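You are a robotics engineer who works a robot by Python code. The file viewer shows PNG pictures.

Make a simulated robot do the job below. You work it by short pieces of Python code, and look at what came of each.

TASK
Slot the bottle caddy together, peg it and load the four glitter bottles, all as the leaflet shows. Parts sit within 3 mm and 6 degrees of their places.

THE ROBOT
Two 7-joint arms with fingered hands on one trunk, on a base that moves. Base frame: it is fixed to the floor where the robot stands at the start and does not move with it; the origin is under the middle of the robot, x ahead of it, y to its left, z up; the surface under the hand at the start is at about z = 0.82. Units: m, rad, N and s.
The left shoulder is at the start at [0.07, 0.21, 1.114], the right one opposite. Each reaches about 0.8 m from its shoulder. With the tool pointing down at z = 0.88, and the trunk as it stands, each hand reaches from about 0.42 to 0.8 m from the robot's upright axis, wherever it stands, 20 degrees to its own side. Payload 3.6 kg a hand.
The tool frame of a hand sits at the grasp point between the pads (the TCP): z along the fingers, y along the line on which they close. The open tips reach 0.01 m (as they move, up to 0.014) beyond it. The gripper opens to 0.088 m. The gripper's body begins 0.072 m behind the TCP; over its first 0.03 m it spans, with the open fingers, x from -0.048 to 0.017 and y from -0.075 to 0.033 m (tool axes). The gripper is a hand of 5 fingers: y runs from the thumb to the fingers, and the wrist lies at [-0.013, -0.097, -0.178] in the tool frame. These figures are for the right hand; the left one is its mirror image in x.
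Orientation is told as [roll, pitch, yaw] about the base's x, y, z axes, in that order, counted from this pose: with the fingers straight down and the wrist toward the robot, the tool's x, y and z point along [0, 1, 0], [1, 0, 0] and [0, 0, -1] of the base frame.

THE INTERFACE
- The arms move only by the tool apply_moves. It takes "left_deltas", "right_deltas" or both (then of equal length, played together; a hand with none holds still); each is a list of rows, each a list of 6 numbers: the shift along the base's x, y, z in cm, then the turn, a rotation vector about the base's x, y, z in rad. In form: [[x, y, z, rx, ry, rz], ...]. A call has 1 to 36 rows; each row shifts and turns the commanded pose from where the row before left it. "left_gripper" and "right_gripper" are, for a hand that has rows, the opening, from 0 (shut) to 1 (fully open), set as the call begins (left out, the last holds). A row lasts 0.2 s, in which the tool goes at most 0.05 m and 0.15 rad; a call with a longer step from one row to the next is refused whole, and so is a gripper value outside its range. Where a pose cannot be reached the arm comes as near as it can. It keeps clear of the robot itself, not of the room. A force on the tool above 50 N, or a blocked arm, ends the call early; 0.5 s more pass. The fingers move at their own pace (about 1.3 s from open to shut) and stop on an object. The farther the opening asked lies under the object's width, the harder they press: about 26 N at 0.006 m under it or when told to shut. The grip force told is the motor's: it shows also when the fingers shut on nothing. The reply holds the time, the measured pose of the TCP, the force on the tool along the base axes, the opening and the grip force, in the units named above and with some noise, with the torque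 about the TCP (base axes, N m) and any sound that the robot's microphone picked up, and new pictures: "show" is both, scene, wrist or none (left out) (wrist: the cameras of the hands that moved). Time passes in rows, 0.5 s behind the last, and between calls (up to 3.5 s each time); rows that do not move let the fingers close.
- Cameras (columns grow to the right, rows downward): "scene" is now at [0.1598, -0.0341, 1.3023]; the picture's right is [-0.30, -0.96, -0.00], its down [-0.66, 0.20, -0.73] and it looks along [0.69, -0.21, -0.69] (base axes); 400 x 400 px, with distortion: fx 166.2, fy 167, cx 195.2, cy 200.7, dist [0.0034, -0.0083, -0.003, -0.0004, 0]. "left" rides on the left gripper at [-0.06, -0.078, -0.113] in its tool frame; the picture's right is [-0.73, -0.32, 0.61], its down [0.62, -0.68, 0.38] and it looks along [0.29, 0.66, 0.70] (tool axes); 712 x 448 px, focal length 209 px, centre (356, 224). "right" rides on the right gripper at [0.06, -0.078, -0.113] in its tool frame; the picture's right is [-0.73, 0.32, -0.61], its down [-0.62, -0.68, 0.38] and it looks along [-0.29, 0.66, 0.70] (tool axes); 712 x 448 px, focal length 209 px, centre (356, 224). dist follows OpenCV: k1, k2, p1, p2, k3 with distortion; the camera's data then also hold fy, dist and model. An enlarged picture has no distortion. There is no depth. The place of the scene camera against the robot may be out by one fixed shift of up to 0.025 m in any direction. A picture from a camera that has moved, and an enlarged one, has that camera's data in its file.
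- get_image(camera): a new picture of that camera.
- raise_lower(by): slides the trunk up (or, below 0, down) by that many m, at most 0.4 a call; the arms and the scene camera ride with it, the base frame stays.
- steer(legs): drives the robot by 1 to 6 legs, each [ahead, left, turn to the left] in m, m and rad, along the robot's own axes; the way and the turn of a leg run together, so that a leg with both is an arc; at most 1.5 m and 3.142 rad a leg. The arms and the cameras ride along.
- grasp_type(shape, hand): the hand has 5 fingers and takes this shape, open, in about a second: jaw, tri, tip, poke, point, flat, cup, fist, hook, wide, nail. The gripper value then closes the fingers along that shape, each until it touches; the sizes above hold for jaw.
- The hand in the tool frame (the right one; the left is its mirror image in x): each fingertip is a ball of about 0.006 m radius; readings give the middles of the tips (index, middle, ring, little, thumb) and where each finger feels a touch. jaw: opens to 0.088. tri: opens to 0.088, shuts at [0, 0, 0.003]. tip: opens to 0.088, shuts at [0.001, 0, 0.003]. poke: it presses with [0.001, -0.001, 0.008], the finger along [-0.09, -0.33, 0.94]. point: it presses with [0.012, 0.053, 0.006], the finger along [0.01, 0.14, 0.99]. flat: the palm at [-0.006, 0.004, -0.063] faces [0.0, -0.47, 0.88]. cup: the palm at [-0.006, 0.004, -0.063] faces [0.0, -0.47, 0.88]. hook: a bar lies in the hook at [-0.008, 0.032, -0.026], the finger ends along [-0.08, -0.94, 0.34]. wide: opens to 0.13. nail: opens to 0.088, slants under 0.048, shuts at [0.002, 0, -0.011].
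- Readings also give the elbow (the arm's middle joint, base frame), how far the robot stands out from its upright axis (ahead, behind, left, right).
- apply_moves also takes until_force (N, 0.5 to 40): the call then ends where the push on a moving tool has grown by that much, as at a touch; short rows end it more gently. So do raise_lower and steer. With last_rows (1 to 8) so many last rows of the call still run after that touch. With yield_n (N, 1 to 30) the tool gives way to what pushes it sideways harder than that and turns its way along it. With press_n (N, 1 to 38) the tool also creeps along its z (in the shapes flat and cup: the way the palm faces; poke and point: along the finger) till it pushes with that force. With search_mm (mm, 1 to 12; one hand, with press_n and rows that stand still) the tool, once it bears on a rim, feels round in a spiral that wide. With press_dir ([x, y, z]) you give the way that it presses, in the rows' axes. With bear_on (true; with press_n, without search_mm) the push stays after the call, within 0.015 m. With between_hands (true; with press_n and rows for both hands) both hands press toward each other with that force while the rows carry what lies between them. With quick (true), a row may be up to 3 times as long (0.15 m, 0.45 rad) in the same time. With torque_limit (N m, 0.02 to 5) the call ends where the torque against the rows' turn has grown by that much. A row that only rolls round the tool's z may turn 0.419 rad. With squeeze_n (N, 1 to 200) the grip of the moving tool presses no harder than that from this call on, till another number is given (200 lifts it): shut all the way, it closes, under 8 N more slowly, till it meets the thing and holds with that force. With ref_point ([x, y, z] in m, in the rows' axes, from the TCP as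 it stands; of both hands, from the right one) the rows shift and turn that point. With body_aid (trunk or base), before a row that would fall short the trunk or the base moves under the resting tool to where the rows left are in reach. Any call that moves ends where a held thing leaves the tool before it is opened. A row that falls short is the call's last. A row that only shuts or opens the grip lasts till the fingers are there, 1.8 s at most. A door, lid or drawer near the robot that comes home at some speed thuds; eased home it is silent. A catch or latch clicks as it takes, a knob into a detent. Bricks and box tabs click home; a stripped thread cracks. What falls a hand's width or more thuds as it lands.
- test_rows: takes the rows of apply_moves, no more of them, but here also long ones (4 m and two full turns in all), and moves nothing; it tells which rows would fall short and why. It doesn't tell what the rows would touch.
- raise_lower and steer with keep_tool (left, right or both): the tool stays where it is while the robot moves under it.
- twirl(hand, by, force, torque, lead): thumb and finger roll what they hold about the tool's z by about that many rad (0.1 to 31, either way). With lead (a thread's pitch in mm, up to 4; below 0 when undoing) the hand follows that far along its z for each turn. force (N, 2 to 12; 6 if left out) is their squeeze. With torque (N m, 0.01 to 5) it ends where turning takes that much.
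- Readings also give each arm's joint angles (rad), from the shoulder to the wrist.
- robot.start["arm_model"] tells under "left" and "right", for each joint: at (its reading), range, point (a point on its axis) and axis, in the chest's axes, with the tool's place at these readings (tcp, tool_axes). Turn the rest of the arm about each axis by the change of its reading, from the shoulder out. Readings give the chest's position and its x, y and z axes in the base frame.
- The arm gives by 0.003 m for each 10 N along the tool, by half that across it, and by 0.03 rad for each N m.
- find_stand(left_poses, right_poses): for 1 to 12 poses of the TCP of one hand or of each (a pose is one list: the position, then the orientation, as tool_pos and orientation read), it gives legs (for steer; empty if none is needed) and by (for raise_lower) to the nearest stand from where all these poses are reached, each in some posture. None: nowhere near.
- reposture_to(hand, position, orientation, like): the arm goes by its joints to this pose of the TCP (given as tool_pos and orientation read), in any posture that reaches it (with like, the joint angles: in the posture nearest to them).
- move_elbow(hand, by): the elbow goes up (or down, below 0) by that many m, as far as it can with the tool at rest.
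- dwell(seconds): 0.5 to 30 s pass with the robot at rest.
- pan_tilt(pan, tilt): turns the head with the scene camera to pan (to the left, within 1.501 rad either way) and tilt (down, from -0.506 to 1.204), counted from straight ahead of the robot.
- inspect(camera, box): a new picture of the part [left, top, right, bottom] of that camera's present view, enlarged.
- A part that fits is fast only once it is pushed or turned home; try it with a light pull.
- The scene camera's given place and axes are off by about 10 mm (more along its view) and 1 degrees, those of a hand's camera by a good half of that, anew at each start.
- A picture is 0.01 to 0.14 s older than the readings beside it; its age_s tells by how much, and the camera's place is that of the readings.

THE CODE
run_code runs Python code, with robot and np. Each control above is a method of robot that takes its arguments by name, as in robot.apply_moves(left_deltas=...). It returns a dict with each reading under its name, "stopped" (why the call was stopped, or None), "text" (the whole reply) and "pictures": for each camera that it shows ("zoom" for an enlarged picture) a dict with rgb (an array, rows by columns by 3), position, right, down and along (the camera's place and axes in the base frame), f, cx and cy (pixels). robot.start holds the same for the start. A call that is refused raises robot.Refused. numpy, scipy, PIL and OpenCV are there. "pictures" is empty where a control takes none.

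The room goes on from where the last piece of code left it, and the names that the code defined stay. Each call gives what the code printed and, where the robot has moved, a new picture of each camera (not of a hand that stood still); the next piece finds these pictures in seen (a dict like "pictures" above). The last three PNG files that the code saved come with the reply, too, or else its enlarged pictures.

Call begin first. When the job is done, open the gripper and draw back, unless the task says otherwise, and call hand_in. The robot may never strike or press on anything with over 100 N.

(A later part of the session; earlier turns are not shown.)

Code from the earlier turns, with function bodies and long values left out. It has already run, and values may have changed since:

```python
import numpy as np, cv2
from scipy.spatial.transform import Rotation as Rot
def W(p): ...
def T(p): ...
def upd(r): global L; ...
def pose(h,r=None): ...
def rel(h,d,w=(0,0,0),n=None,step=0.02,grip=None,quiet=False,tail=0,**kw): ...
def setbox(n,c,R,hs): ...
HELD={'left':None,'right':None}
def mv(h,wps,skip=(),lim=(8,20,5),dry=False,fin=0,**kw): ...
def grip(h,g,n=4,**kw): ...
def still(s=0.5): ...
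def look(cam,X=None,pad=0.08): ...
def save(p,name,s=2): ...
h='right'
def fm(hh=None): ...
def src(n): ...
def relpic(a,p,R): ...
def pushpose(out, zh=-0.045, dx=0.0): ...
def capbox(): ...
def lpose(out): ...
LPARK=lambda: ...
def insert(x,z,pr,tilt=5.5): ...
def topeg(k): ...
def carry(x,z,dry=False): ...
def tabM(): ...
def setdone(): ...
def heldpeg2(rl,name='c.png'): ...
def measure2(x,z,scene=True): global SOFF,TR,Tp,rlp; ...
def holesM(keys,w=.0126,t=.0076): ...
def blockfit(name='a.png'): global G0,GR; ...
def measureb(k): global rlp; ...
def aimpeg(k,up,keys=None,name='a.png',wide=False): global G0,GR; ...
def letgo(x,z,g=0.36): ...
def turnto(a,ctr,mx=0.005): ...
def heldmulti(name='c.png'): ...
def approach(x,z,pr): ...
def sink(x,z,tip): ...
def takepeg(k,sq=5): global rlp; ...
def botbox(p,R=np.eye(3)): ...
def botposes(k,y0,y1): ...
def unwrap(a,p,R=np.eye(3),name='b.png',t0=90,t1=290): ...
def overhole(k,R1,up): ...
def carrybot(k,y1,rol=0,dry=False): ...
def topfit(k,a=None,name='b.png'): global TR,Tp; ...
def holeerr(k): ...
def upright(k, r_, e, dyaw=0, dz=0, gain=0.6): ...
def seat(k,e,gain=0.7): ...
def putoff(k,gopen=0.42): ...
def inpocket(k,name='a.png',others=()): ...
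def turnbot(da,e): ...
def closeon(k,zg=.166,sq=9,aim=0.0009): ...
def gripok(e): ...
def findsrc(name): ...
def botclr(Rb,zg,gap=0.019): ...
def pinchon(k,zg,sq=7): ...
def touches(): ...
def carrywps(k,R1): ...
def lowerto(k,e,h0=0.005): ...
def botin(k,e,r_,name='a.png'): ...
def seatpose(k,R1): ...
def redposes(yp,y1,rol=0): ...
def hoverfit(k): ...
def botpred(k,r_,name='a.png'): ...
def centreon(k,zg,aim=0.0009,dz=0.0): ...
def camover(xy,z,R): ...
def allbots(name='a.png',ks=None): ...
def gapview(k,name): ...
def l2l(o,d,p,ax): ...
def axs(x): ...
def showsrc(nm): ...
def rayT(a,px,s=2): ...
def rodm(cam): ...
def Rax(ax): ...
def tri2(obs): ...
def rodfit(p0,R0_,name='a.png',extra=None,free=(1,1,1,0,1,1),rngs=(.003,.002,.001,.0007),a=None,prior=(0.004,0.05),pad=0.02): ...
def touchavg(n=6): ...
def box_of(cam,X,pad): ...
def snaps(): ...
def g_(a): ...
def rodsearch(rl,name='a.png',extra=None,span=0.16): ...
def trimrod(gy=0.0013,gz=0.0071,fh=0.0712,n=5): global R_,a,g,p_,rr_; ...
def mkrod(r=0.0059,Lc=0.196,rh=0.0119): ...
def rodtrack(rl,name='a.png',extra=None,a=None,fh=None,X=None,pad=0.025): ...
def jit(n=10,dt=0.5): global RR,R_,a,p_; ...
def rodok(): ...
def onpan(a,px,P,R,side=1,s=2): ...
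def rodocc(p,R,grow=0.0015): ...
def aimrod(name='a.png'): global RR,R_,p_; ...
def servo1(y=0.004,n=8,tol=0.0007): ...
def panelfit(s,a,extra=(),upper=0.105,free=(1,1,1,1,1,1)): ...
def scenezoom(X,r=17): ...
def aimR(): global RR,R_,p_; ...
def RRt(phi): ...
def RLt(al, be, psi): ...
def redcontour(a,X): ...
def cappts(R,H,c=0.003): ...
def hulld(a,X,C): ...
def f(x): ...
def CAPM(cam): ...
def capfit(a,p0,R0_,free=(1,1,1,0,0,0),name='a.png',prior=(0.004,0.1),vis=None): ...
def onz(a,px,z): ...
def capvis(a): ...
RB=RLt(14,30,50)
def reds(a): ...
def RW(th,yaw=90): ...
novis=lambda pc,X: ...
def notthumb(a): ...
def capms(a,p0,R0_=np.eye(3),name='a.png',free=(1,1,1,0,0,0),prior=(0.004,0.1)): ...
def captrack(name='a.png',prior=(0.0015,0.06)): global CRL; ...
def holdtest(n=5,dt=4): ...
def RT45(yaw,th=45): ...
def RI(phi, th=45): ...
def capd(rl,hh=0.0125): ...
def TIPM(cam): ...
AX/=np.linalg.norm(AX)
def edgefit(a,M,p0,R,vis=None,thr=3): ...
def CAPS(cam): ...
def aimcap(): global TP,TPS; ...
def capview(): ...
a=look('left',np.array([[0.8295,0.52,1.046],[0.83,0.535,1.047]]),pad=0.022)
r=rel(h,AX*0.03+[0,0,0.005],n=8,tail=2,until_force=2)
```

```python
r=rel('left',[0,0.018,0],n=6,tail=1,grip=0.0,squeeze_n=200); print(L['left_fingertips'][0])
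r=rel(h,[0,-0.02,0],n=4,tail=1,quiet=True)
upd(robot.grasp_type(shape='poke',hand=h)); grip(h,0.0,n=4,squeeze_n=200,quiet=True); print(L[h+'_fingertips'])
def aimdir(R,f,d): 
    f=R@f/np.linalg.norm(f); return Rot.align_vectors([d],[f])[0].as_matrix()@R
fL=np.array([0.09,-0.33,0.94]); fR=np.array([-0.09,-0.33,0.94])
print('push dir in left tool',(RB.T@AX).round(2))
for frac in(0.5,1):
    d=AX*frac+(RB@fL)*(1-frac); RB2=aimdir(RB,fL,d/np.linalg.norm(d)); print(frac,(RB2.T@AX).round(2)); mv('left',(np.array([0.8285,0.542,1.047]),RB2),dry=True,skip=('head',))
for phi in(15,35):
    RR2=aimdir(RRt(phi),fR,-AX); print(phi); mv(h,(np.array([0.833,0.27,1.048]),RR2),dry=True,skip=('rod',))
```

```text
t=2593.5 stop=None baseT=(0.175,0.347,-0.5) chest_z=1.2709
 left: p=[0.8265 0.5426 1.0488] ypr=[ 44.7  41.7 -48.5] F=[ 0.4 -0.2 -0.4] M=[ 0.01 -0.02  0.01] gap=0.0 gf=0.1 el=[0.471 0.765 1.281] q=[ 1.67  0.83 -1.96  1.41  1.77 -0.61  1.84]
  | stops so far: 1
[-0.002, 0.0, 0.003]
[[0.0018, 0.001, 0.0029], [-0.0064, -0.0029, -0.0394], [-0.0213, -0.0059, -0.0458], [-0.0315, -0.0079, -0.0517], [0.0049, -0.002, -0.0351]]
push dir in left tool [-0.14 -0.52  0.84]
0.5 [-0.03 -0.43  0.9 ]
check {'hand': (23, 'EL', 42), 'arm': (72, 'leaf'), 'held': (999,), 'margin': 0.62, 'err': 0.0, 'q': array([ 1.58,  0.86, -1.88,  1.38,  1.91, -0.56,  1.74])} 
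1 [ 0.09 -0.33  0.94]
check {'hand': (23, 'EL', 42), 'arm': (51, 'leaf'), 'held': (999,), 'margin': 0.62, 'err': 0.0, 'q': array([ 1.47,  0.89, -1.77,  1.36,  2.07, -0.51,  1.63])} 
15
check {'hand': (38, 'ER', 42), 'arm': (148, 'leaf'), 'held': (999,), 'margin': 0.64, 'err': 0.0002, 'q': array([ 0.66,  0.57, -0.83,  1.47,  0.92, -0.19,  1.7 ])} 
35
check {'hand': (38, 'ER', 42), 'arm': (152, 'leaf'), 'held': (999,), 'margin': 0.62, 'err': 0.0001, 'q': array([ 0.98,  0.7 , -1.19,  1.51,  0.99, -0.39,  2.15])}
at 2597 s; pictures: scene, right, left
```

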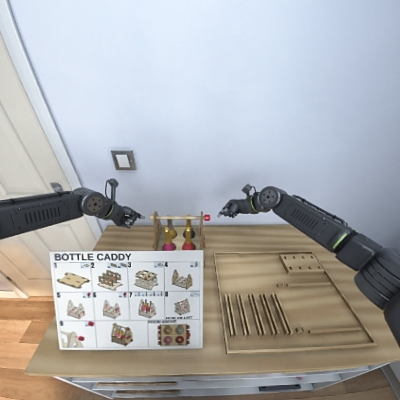

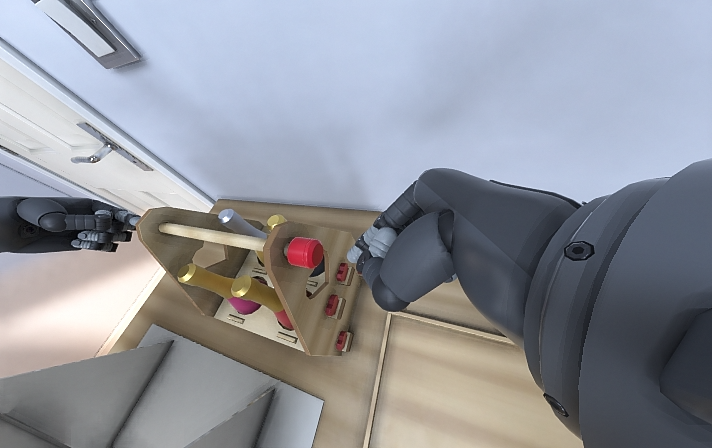

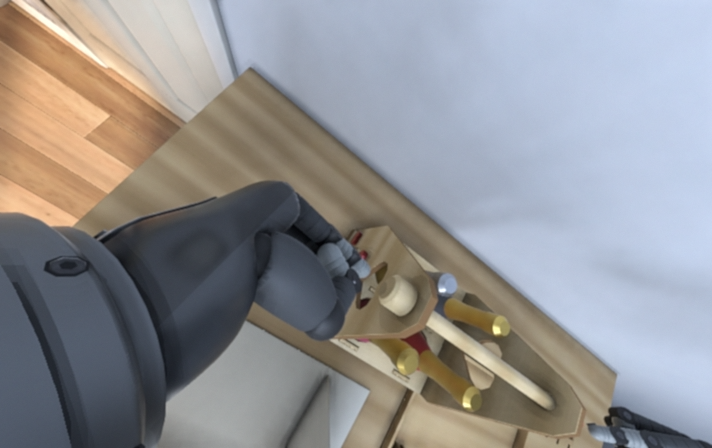

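```python
setbox('cap',[0.8325,0.302,1.048],np.eye(3),np.array([0.012,0.011,0.012]))
RB2=aimdir(RB,fL,AX); RR2=aimdir(RRt(32),fR,-AX)
tl=np.array(L['left_fingertips'][0]); tr=np.array(L[h+'_fingertips'][0])
mv('left',(np.array([0.829,0.5365,1.0475])-RB2@tl,RB2),skip=('head',))
mv(h,(np.array([0.8328,0.255,1.048])-RR2@tr,RR2))
mv(h,(np.array([0.8328,0.274,1.048])-RR2@tr,RR2),skip=('rod','cap'),until_force=2)
still(0.5)
aL=look('left',np.array([[0.8295,0.515,1.046],[0.83,0.535,1.047]]),pad=0.022); save(aL,'a.png')
aR=look(h,np.array([[0.8325,0.275,1.048],[0.8325,0.30,1.047]]),pad=0.022); save(aR,'b.png')
bS=scenezoom(np.array([0.83,0.405,1.03]),r=42); save(bS,'c.png')
```

```text
check {'hand': (21, 'EL', 42), 'arm': (51, 'leaf'), 'held': (999,), 'margin': 0.62, 'err': 0.0, 'q': array([ 1.47,  0.89, -1.78,  1.38,  2.06, -0.5 ,  1.65])} 
t=2598.7 stop=None baseT=(0.175,0.347,-0.5) chest_z=1.2709
 left: p=[0.8262 0.5394 1.0462] ypr=[ 34.   52.7 -68. ] F=[-0.5  0.7  0.1] M=[ 0.01  0.03 -0.01] gap=0.0 gf=0.0 el=[0.455 0.775 1.244] q=[ 1.46  0.89 -1.76  1.38  2.05 -0.51  1.65]
  | stops so far: 1
  arm clear (50, 'leaf')
check {'hand': (24, 'cap', 23), 'arm': (168, 'leaf'), 'held': (999,), 'margin': 0.62, 'err': 0.0002, 'q': array([ 0.95,  0.74, -1.16,  1.52,  1.01, -0.33,  2.08])} 
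t=2601.0 stop=None baseT=(0.175,0.347,-0.5) chest_z=1.2722
 right: p=[0.8296 0.2537 1.0465] ypr=[-21.5  30.9  83.5] F=[-1.  -0.1  0.5] M=[0. 0. 0.] gap=0.0001 gf=0.1 el=[ 0.446 -0.048  1.135] q=[ 0.94  0.74 -1.17  1.52  1.01 -0.32  2.08]
  | stops so far: 1
  arm clear (167, 'leaf')
check {'hand': (36, 'ER', 42), 'arm': (150, 'leaf'), 'held': (999,), 'margin': 0.86, 'err': 0.0, 'q': array([ 0.92,  0.7 , -1.13,  1.52,  0.93, -0.37,  2.14])} 
t=2602.4 stop=None baseT=(0.175,0.347,-0.5) chest_z=1.2722
 right: p=[0.8287 0.2713 1.0469] ypr=[-21.5  30.9  83.5] F=[-0.6  0.1  0.7] M=[-0.04 -0.01 -0.01] gap=0.0001 gf=0.1 el=[ 0.452 -0.039  1.131] q=[ 0.93  0.7  -1.14  1.52  0.92 -0.36  2.15]
  | stops so far: 1
  arm clear (149, 'leaf')
at 2603 s; pictures: scene, right, left, a.png, b.png, c.png
```

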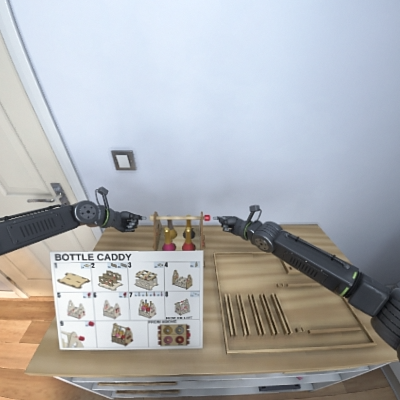

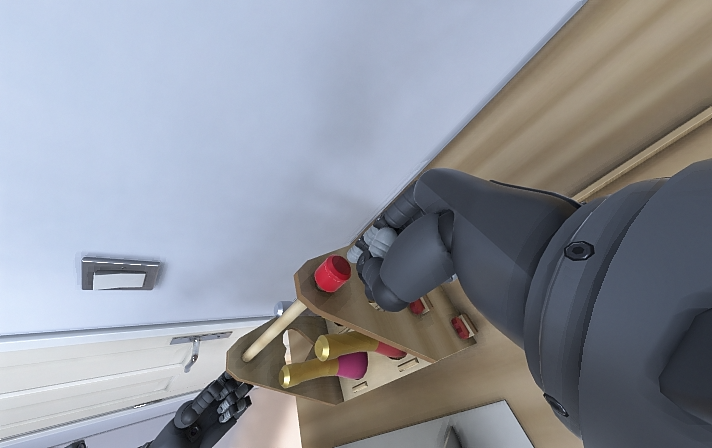

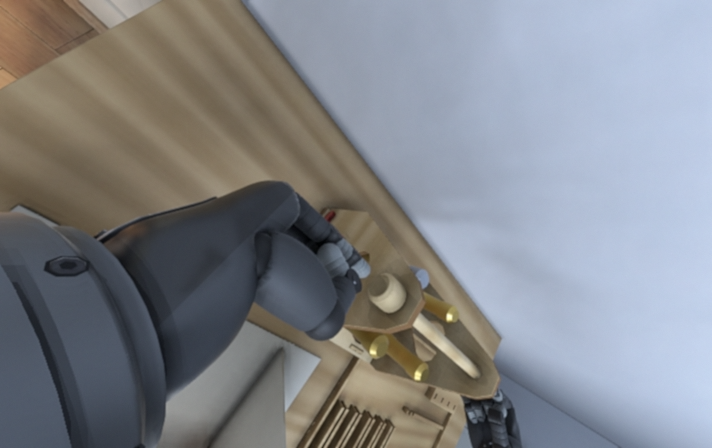

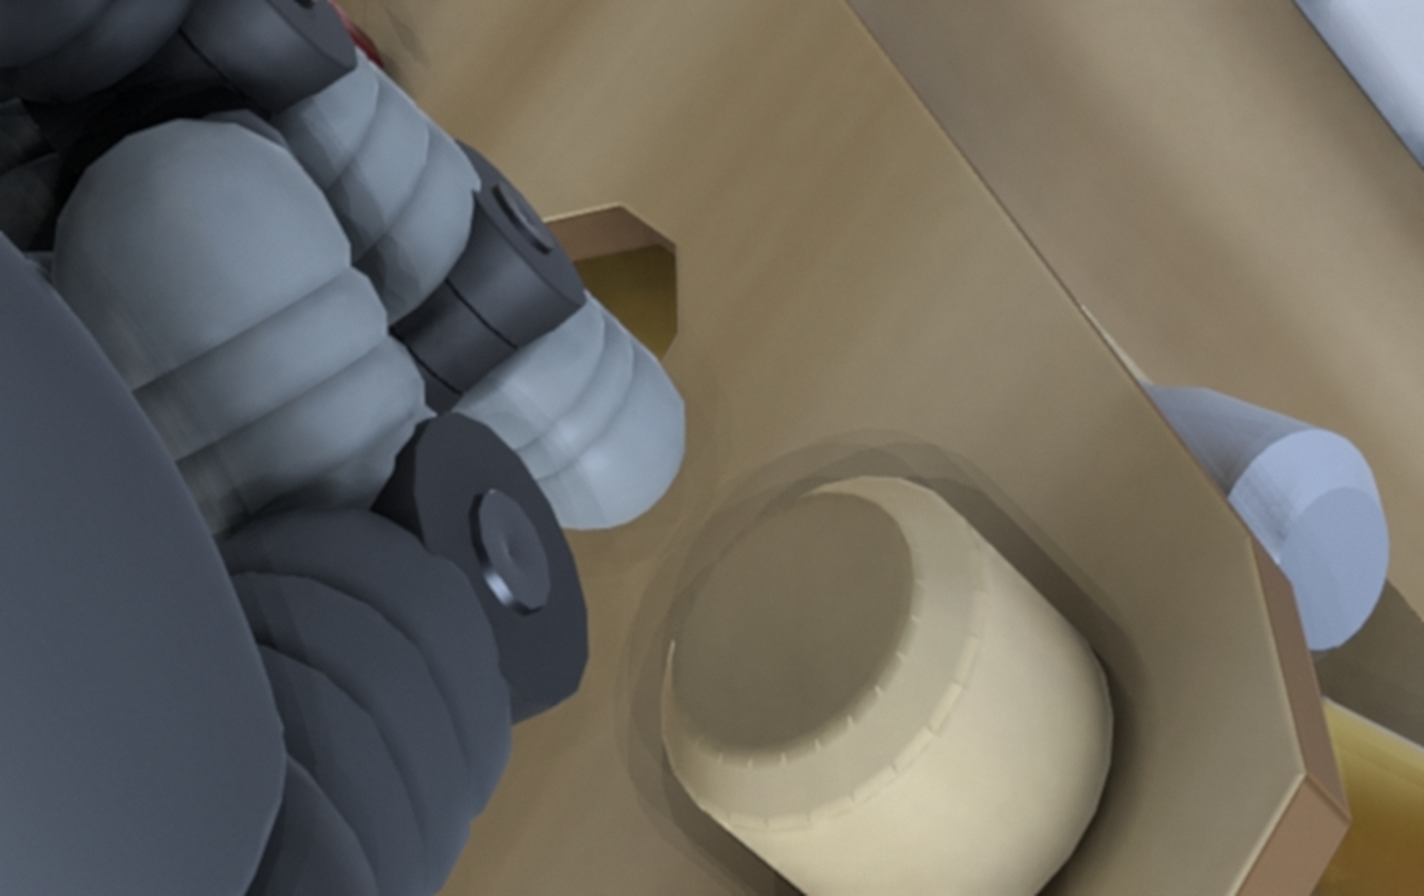

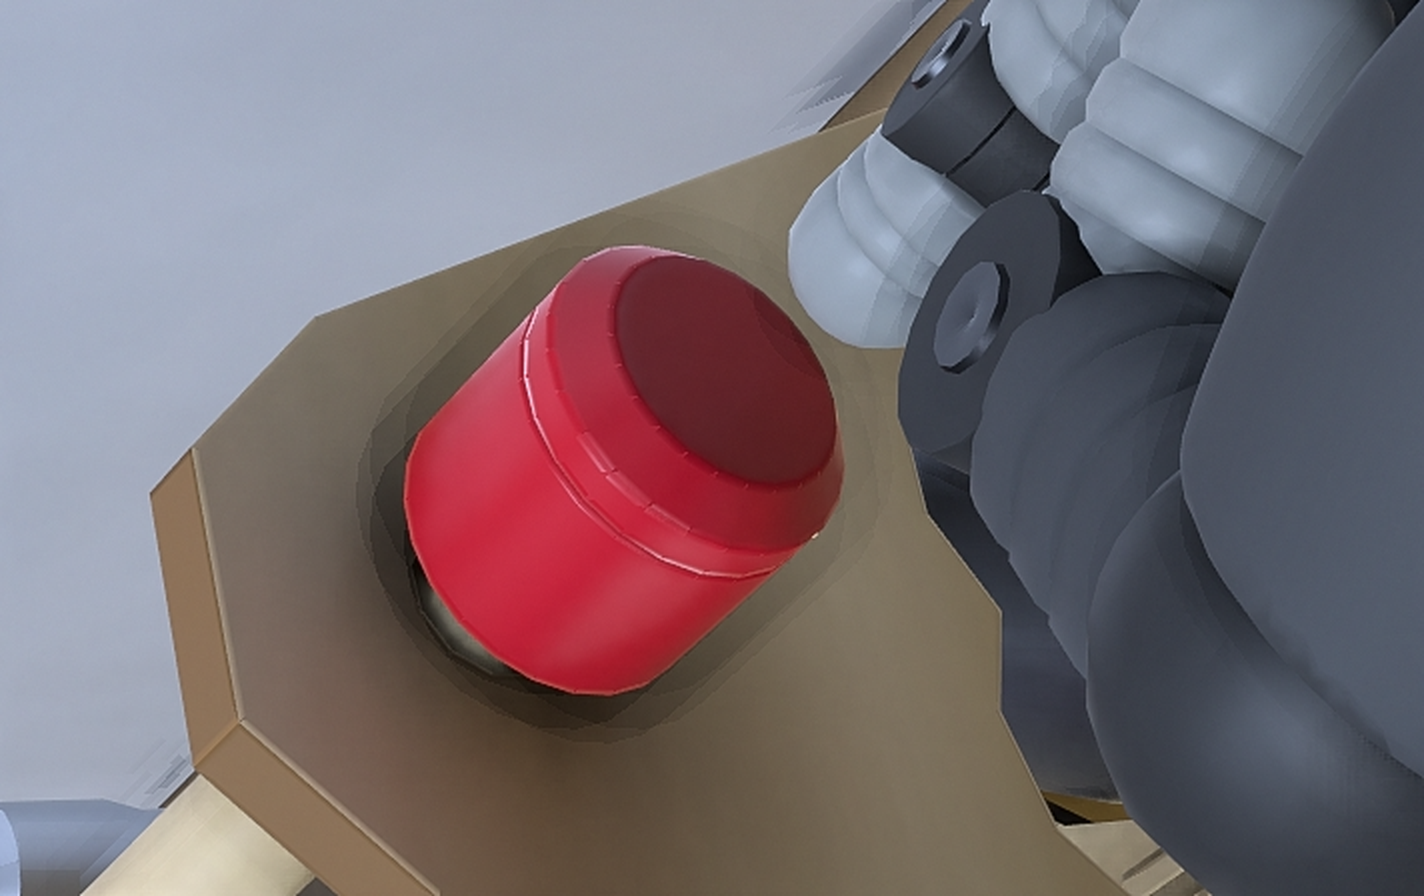

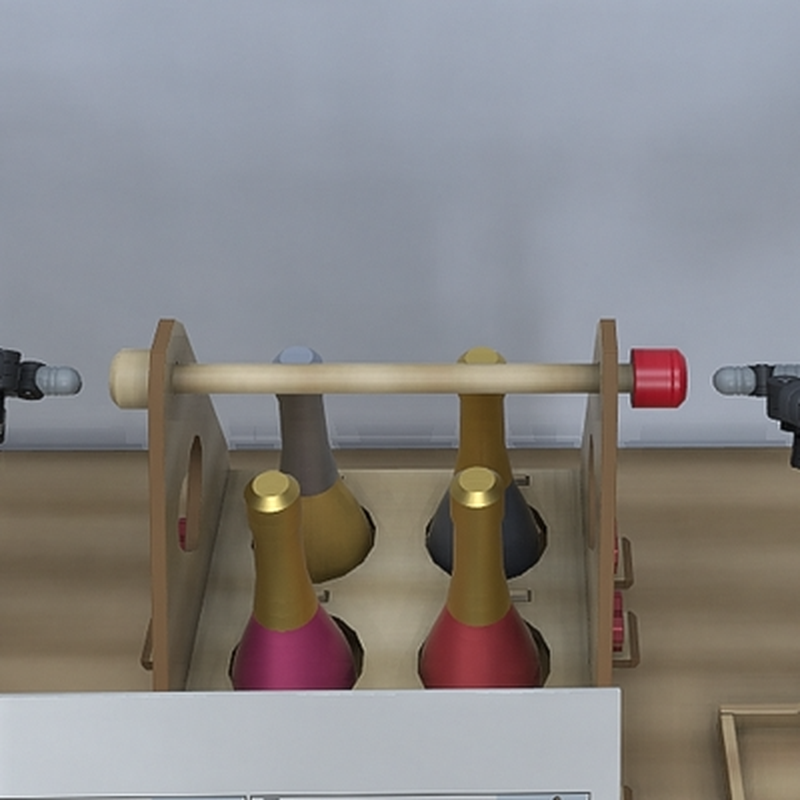

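```python
ftL=tri2([(aL,(594,440)),(bS,(66,381))]); hdL=tri2([(aL,(795,622)),(bS,(112,379))])
ftR=tri2([(aR,(872,265)),(bS,(728,380.5))]); hdR=tri2([(aR,(727,370)),(bS,(686,378))])
print(((hdL-ftL)*1000).round(1),((hdR-ftR)*1000).round(1),hdL.round(4),hdR.round(4))
dL=hdL-ftL; dR=hdR-ftR
dL=dL-AX*0.0075; dR=dR+AX*0.0075
r=rel('left',dL,n=6,tail=2,until_force=1.0); r=rel(h,dR,n=6,tail=2,until_force=1.0)
def both(dl,dr,n,tail=3,**kw):
    row=lambda d:[[float(x) for x in W(np.array(d))*100/n]+[0.,0.,0.]]*n+[[0.]*6]*tail
    r=upd(robot.apply_moves(left_deltas=row(dl),right_deltas=row(dr),**kw))
    print('stop',r['stopped']); 
    for l in r['text'].split('\n'):
        if any(k in l for k in('sound','click','touch','heard')): print('  ',l)
    for k in('left','right'):
        F=r.get(k+'_mean force',r[k+'_force']); print('  ',k,pose(k)[0].round(4),'F',T(np.array(F)).round(1),'tip',(np.array(L[k+'_fingertips'][0])*1000).round(1))
    return r
r=both(AX*0.002,-AX*0.002,6,until_force=1.5)
def views():
    save(look('left',np.array([[0.8295,0.515,1.046],[0.83,0.53,1.047]]),pad=0.022),'a.png')
    save(look(h,np.array([[0.8325,0.285,1.048],[0.8325,0.31,1.047]]),pad=0.022),'b.png')
    save(scenezoom(np.array([0.83,0.405,1.03]),r=38),'c.png')
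views()
```

```text
[ -0.1 -18.5   1.7] [ 2.9 16.2 -1.6] [0.8279 0.5172 1.0462] [0.8324 0.2911 1.0475]
t=2604.6 stop=None baseT=(0.175,0.347,-0.5) chest_z=1.2722
 left: p=[0.8269 0.5276 1.0485] ypr=[ 34.   52.7 -68. ] F=[ 0.5 -0.2 -0.1] M=[ 0.03 -0.03 -0.01] gap=0.0 gf=0.1 el=[0.46  0.775 1.244] q=[ 1.48  0.87 -1.78  1.39  2.01 -0.49  1.7 ]
  | left_mean force: [0.02, -0.14, 0.19]
  | right_mean force: [-0.23, -0.34, 0.16]
  | stops so far: 1
t=2606.4 stop=None baseT=(0.175,0.347,-0.5) chest_z=1.2722
 right: p=[0.8315 0.2786 1.0455] ypr=[-21.5  30.9  83.5] F=[ 0.3 -0.5 -0.4] M=[ 0.05 -0.01 -0.03] gap=0.0001 gf=0.1 el=[ 0.455 -0.032  1.125] q=[ 0.93  0.67 -1.14  1.5   0.89 -0.36  2.16]
  | left_mean force: [0.11, 0.0, -0.23]
  | right_mean force: [0.58, -0.01, -0.09]
  | stops so far: 1
stop None
   left [0.8278 0.5263 1.0462] F [-0.1 -0.   0.2] tip [-2.  0.  3.]
   right [0.833  0.2809 1.0466] F [-0.2 -0.1  0.2] tip [1.8 1.  2.9]
at 2608 s; pictures: scene, right, left, a.png, b.png, c.png
```

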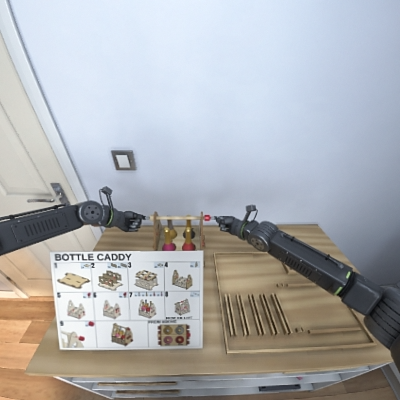

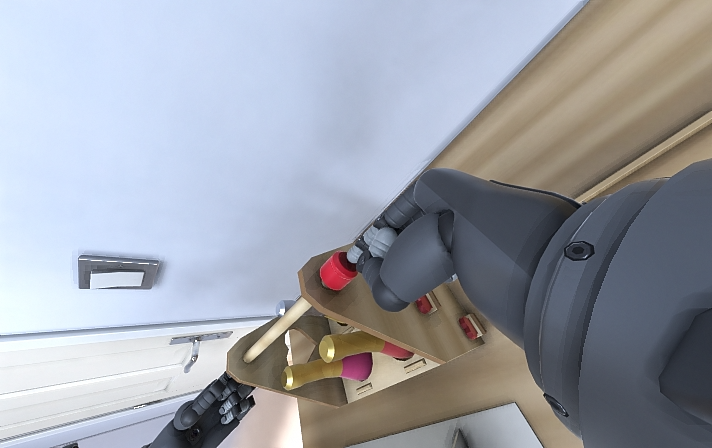

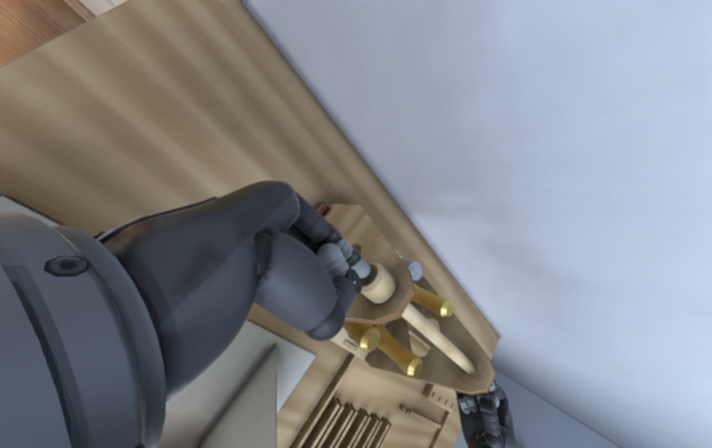

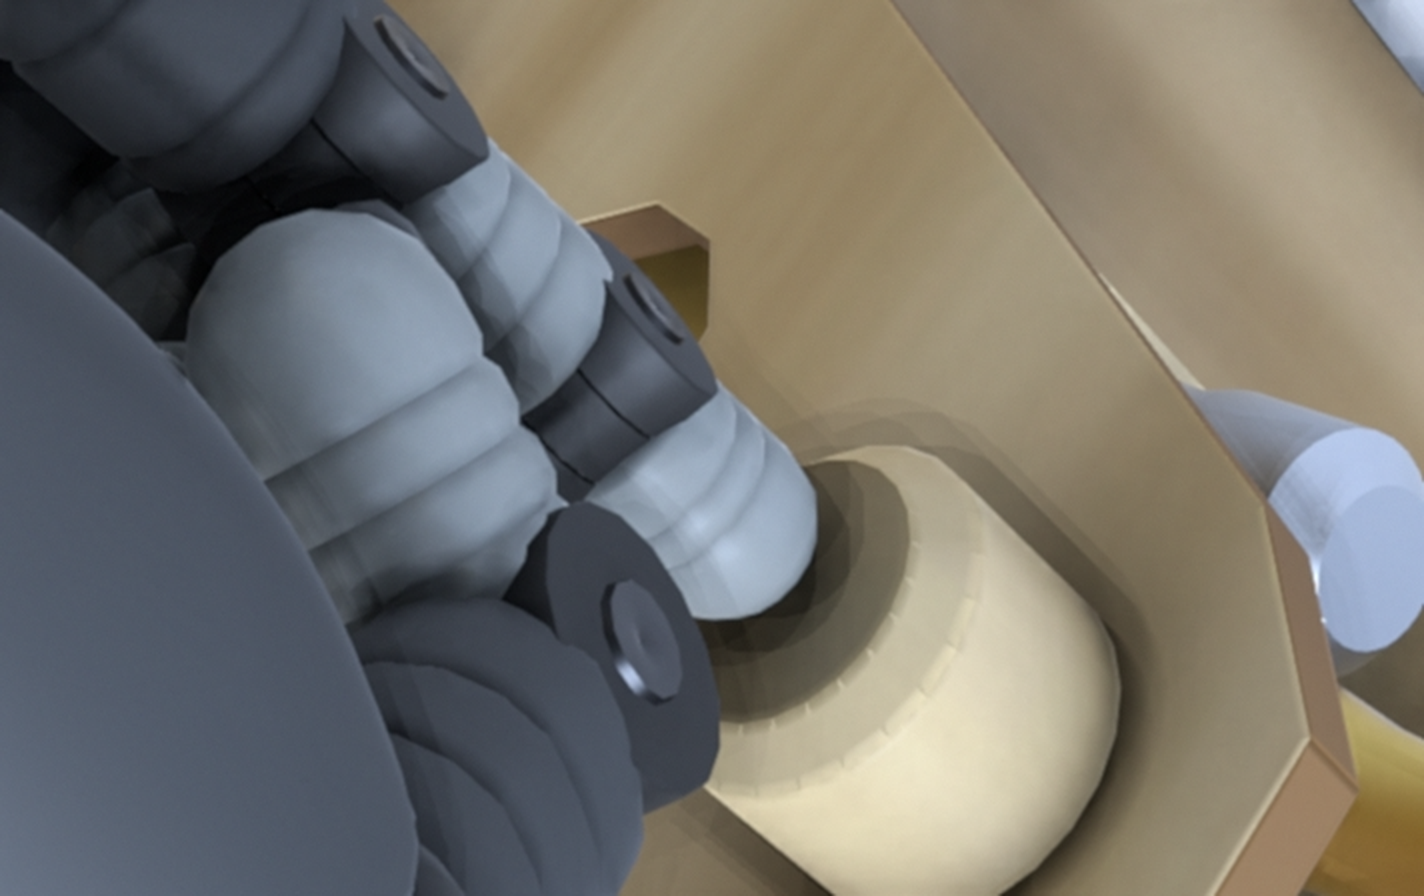

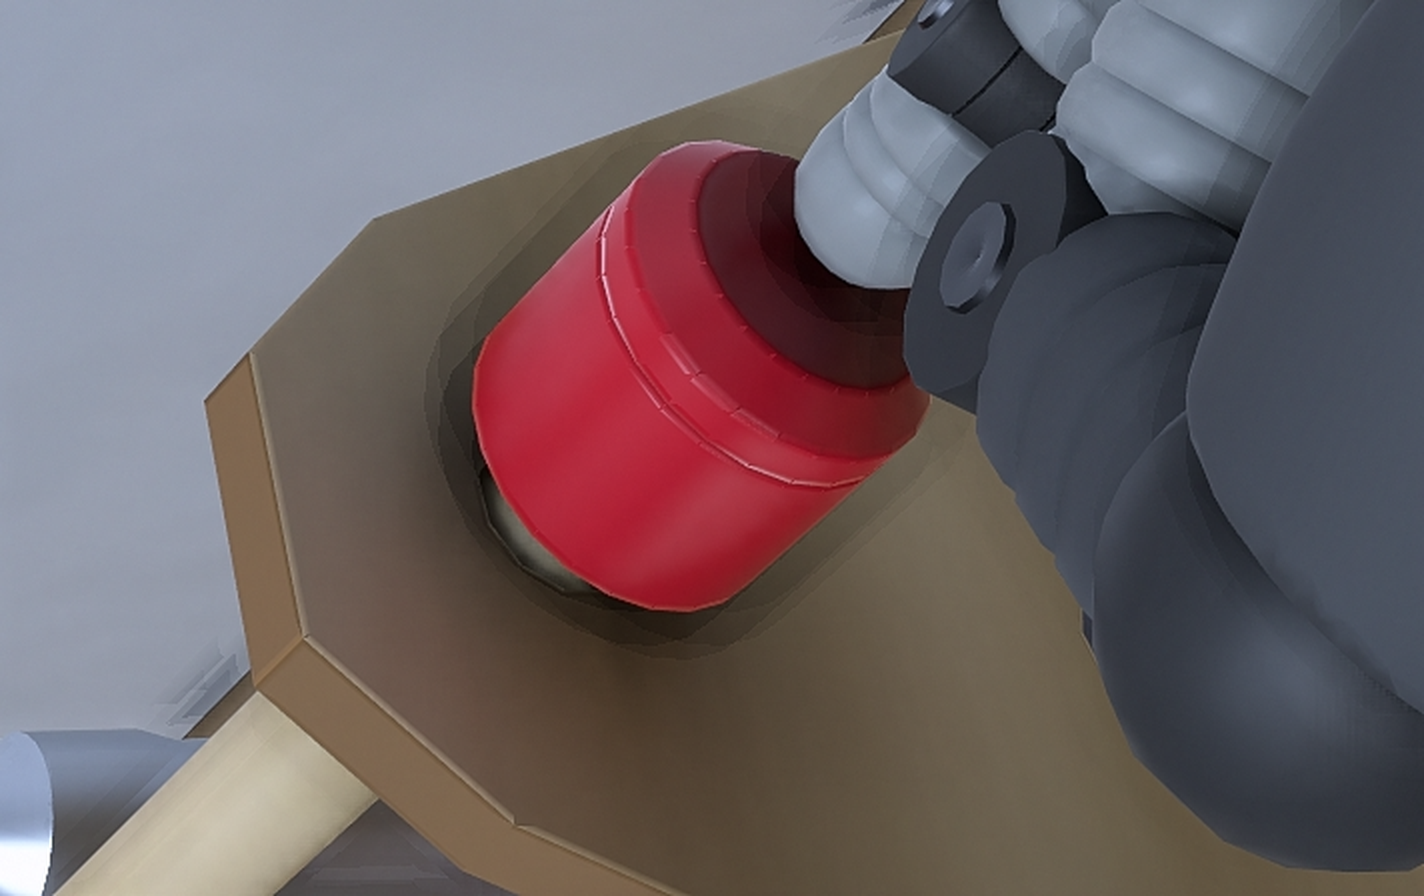

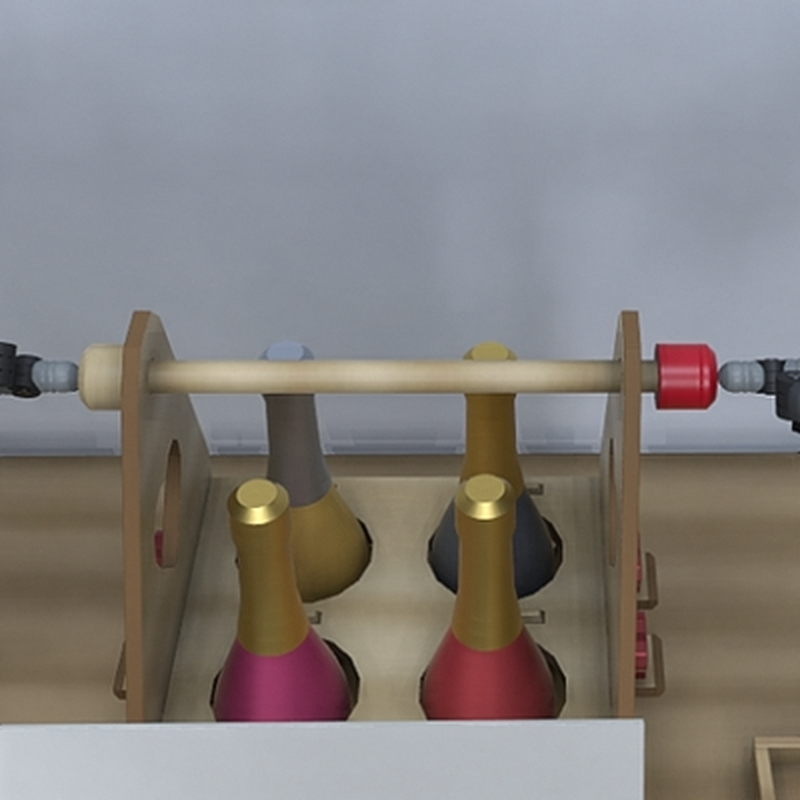

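```python
r=both(AX*0.003,-AX*0.009,20,until_force=12)
views()
```

```text
stop None
   left_touch: [[-0.0024, 0.0025, 0.009], -, -, -, -]
   right_touch: [[0.0009, 0.0016, 0.0076], -, -, -, -]
   left [0.8273 0.527  1.0487] F [0.6 8.  0.1] tip [-1.7  0.4  2.4]
   right [0.8327 0.2859 1.0456] F [ 0.3 -8.1 -0. ] tip [ 2.4 -0.5  3.5]
at 2614 s; pictures: scene, right, a.png, b.png, c.png
```

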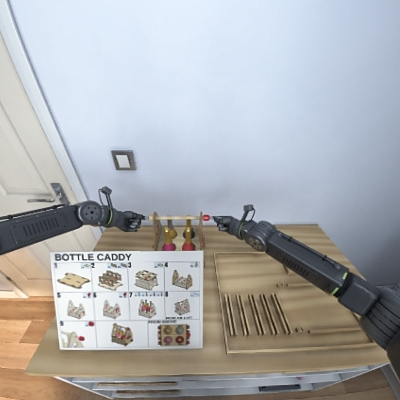

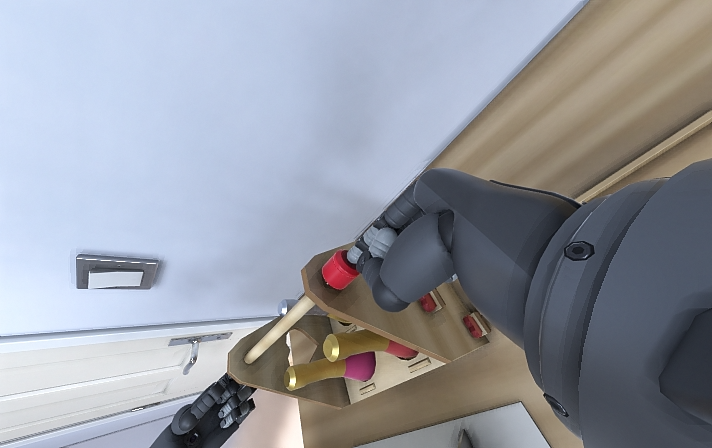

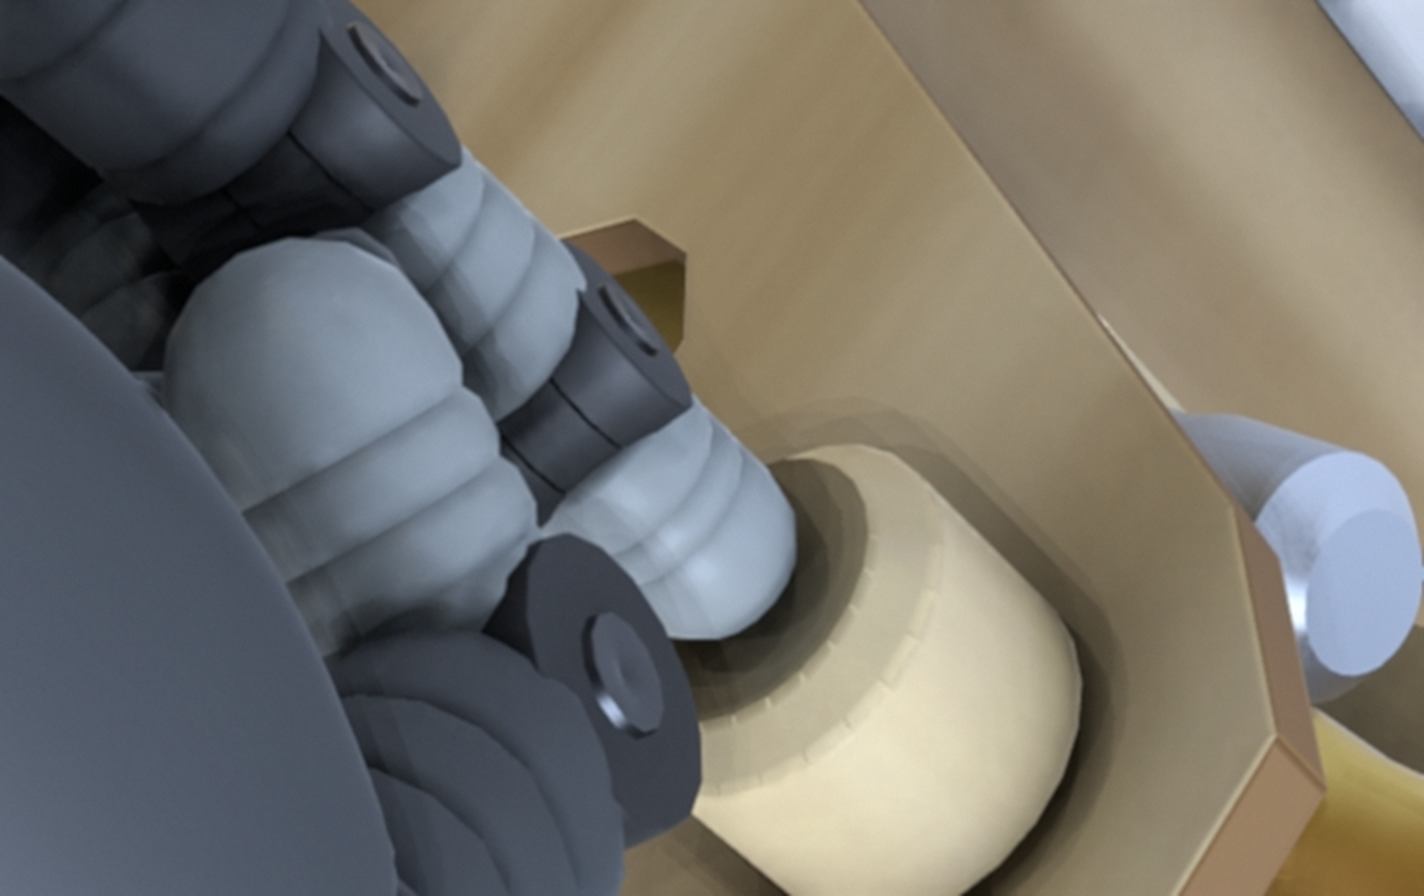

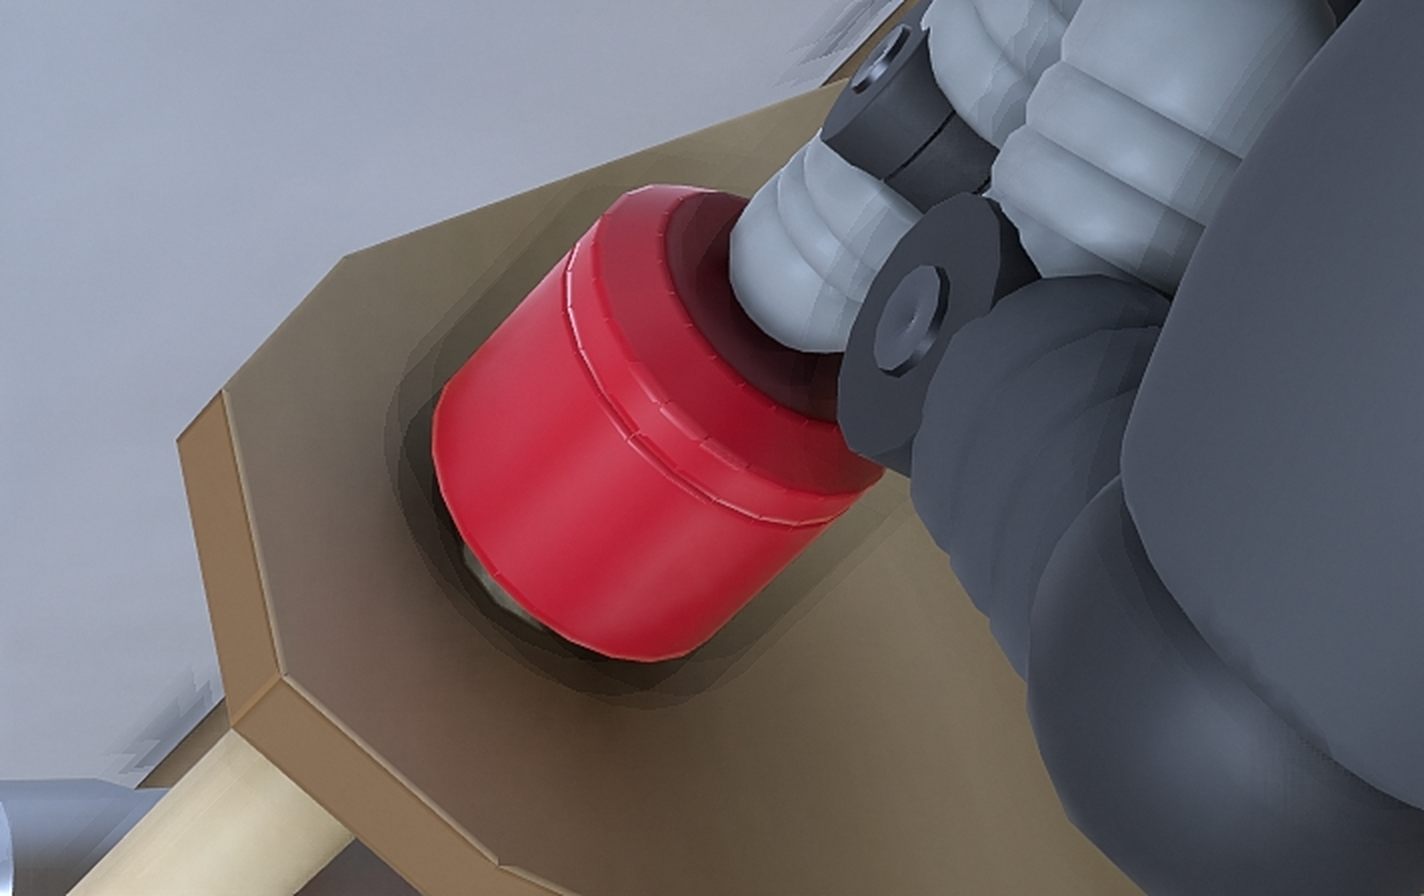

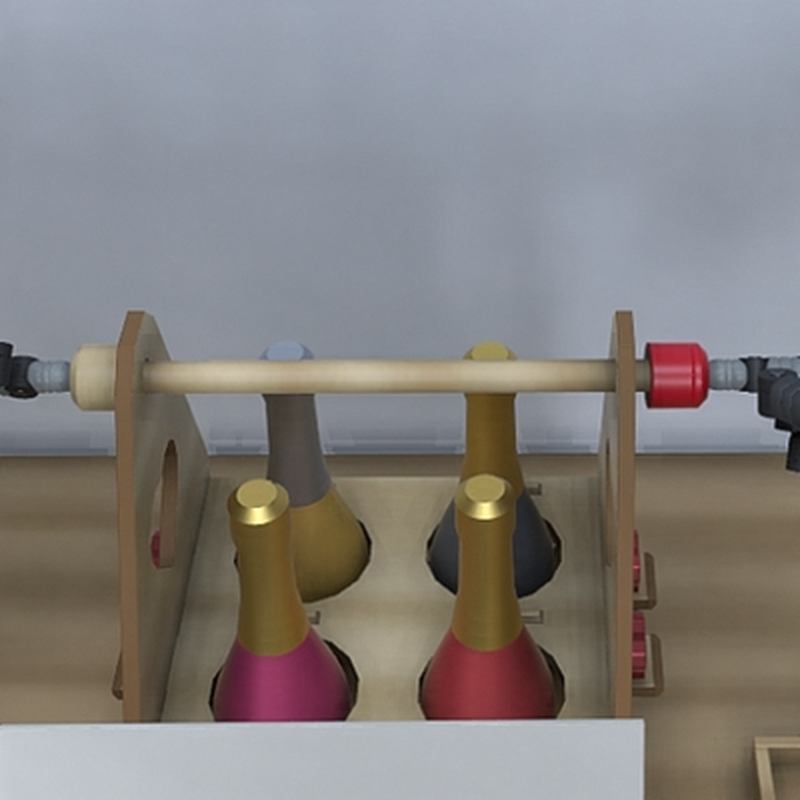

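```python
r=both(AX*0.004,-AX*0.004,16,until_force=10)
views()
```

```text
stop None
   left_touch: [[-0.0017, 0.0033, 0.0079], -, -, -, -]
   right_touch: [[-0.0003, 0.0013, 0.0077], -, -, -, -]
   heard: snap
   left [0.8273 0.5242 1.0484] F [ 0.5 12.1  0.3] tip [-1.9  0.   3.2]
   right [0.8334 0.2892 1.0454] F [  0.2 -12.    0. ] tip [ 2.3 -0.1  1.7]
at 2618 s; pictures: scene, a.png, b.png, c.png
```

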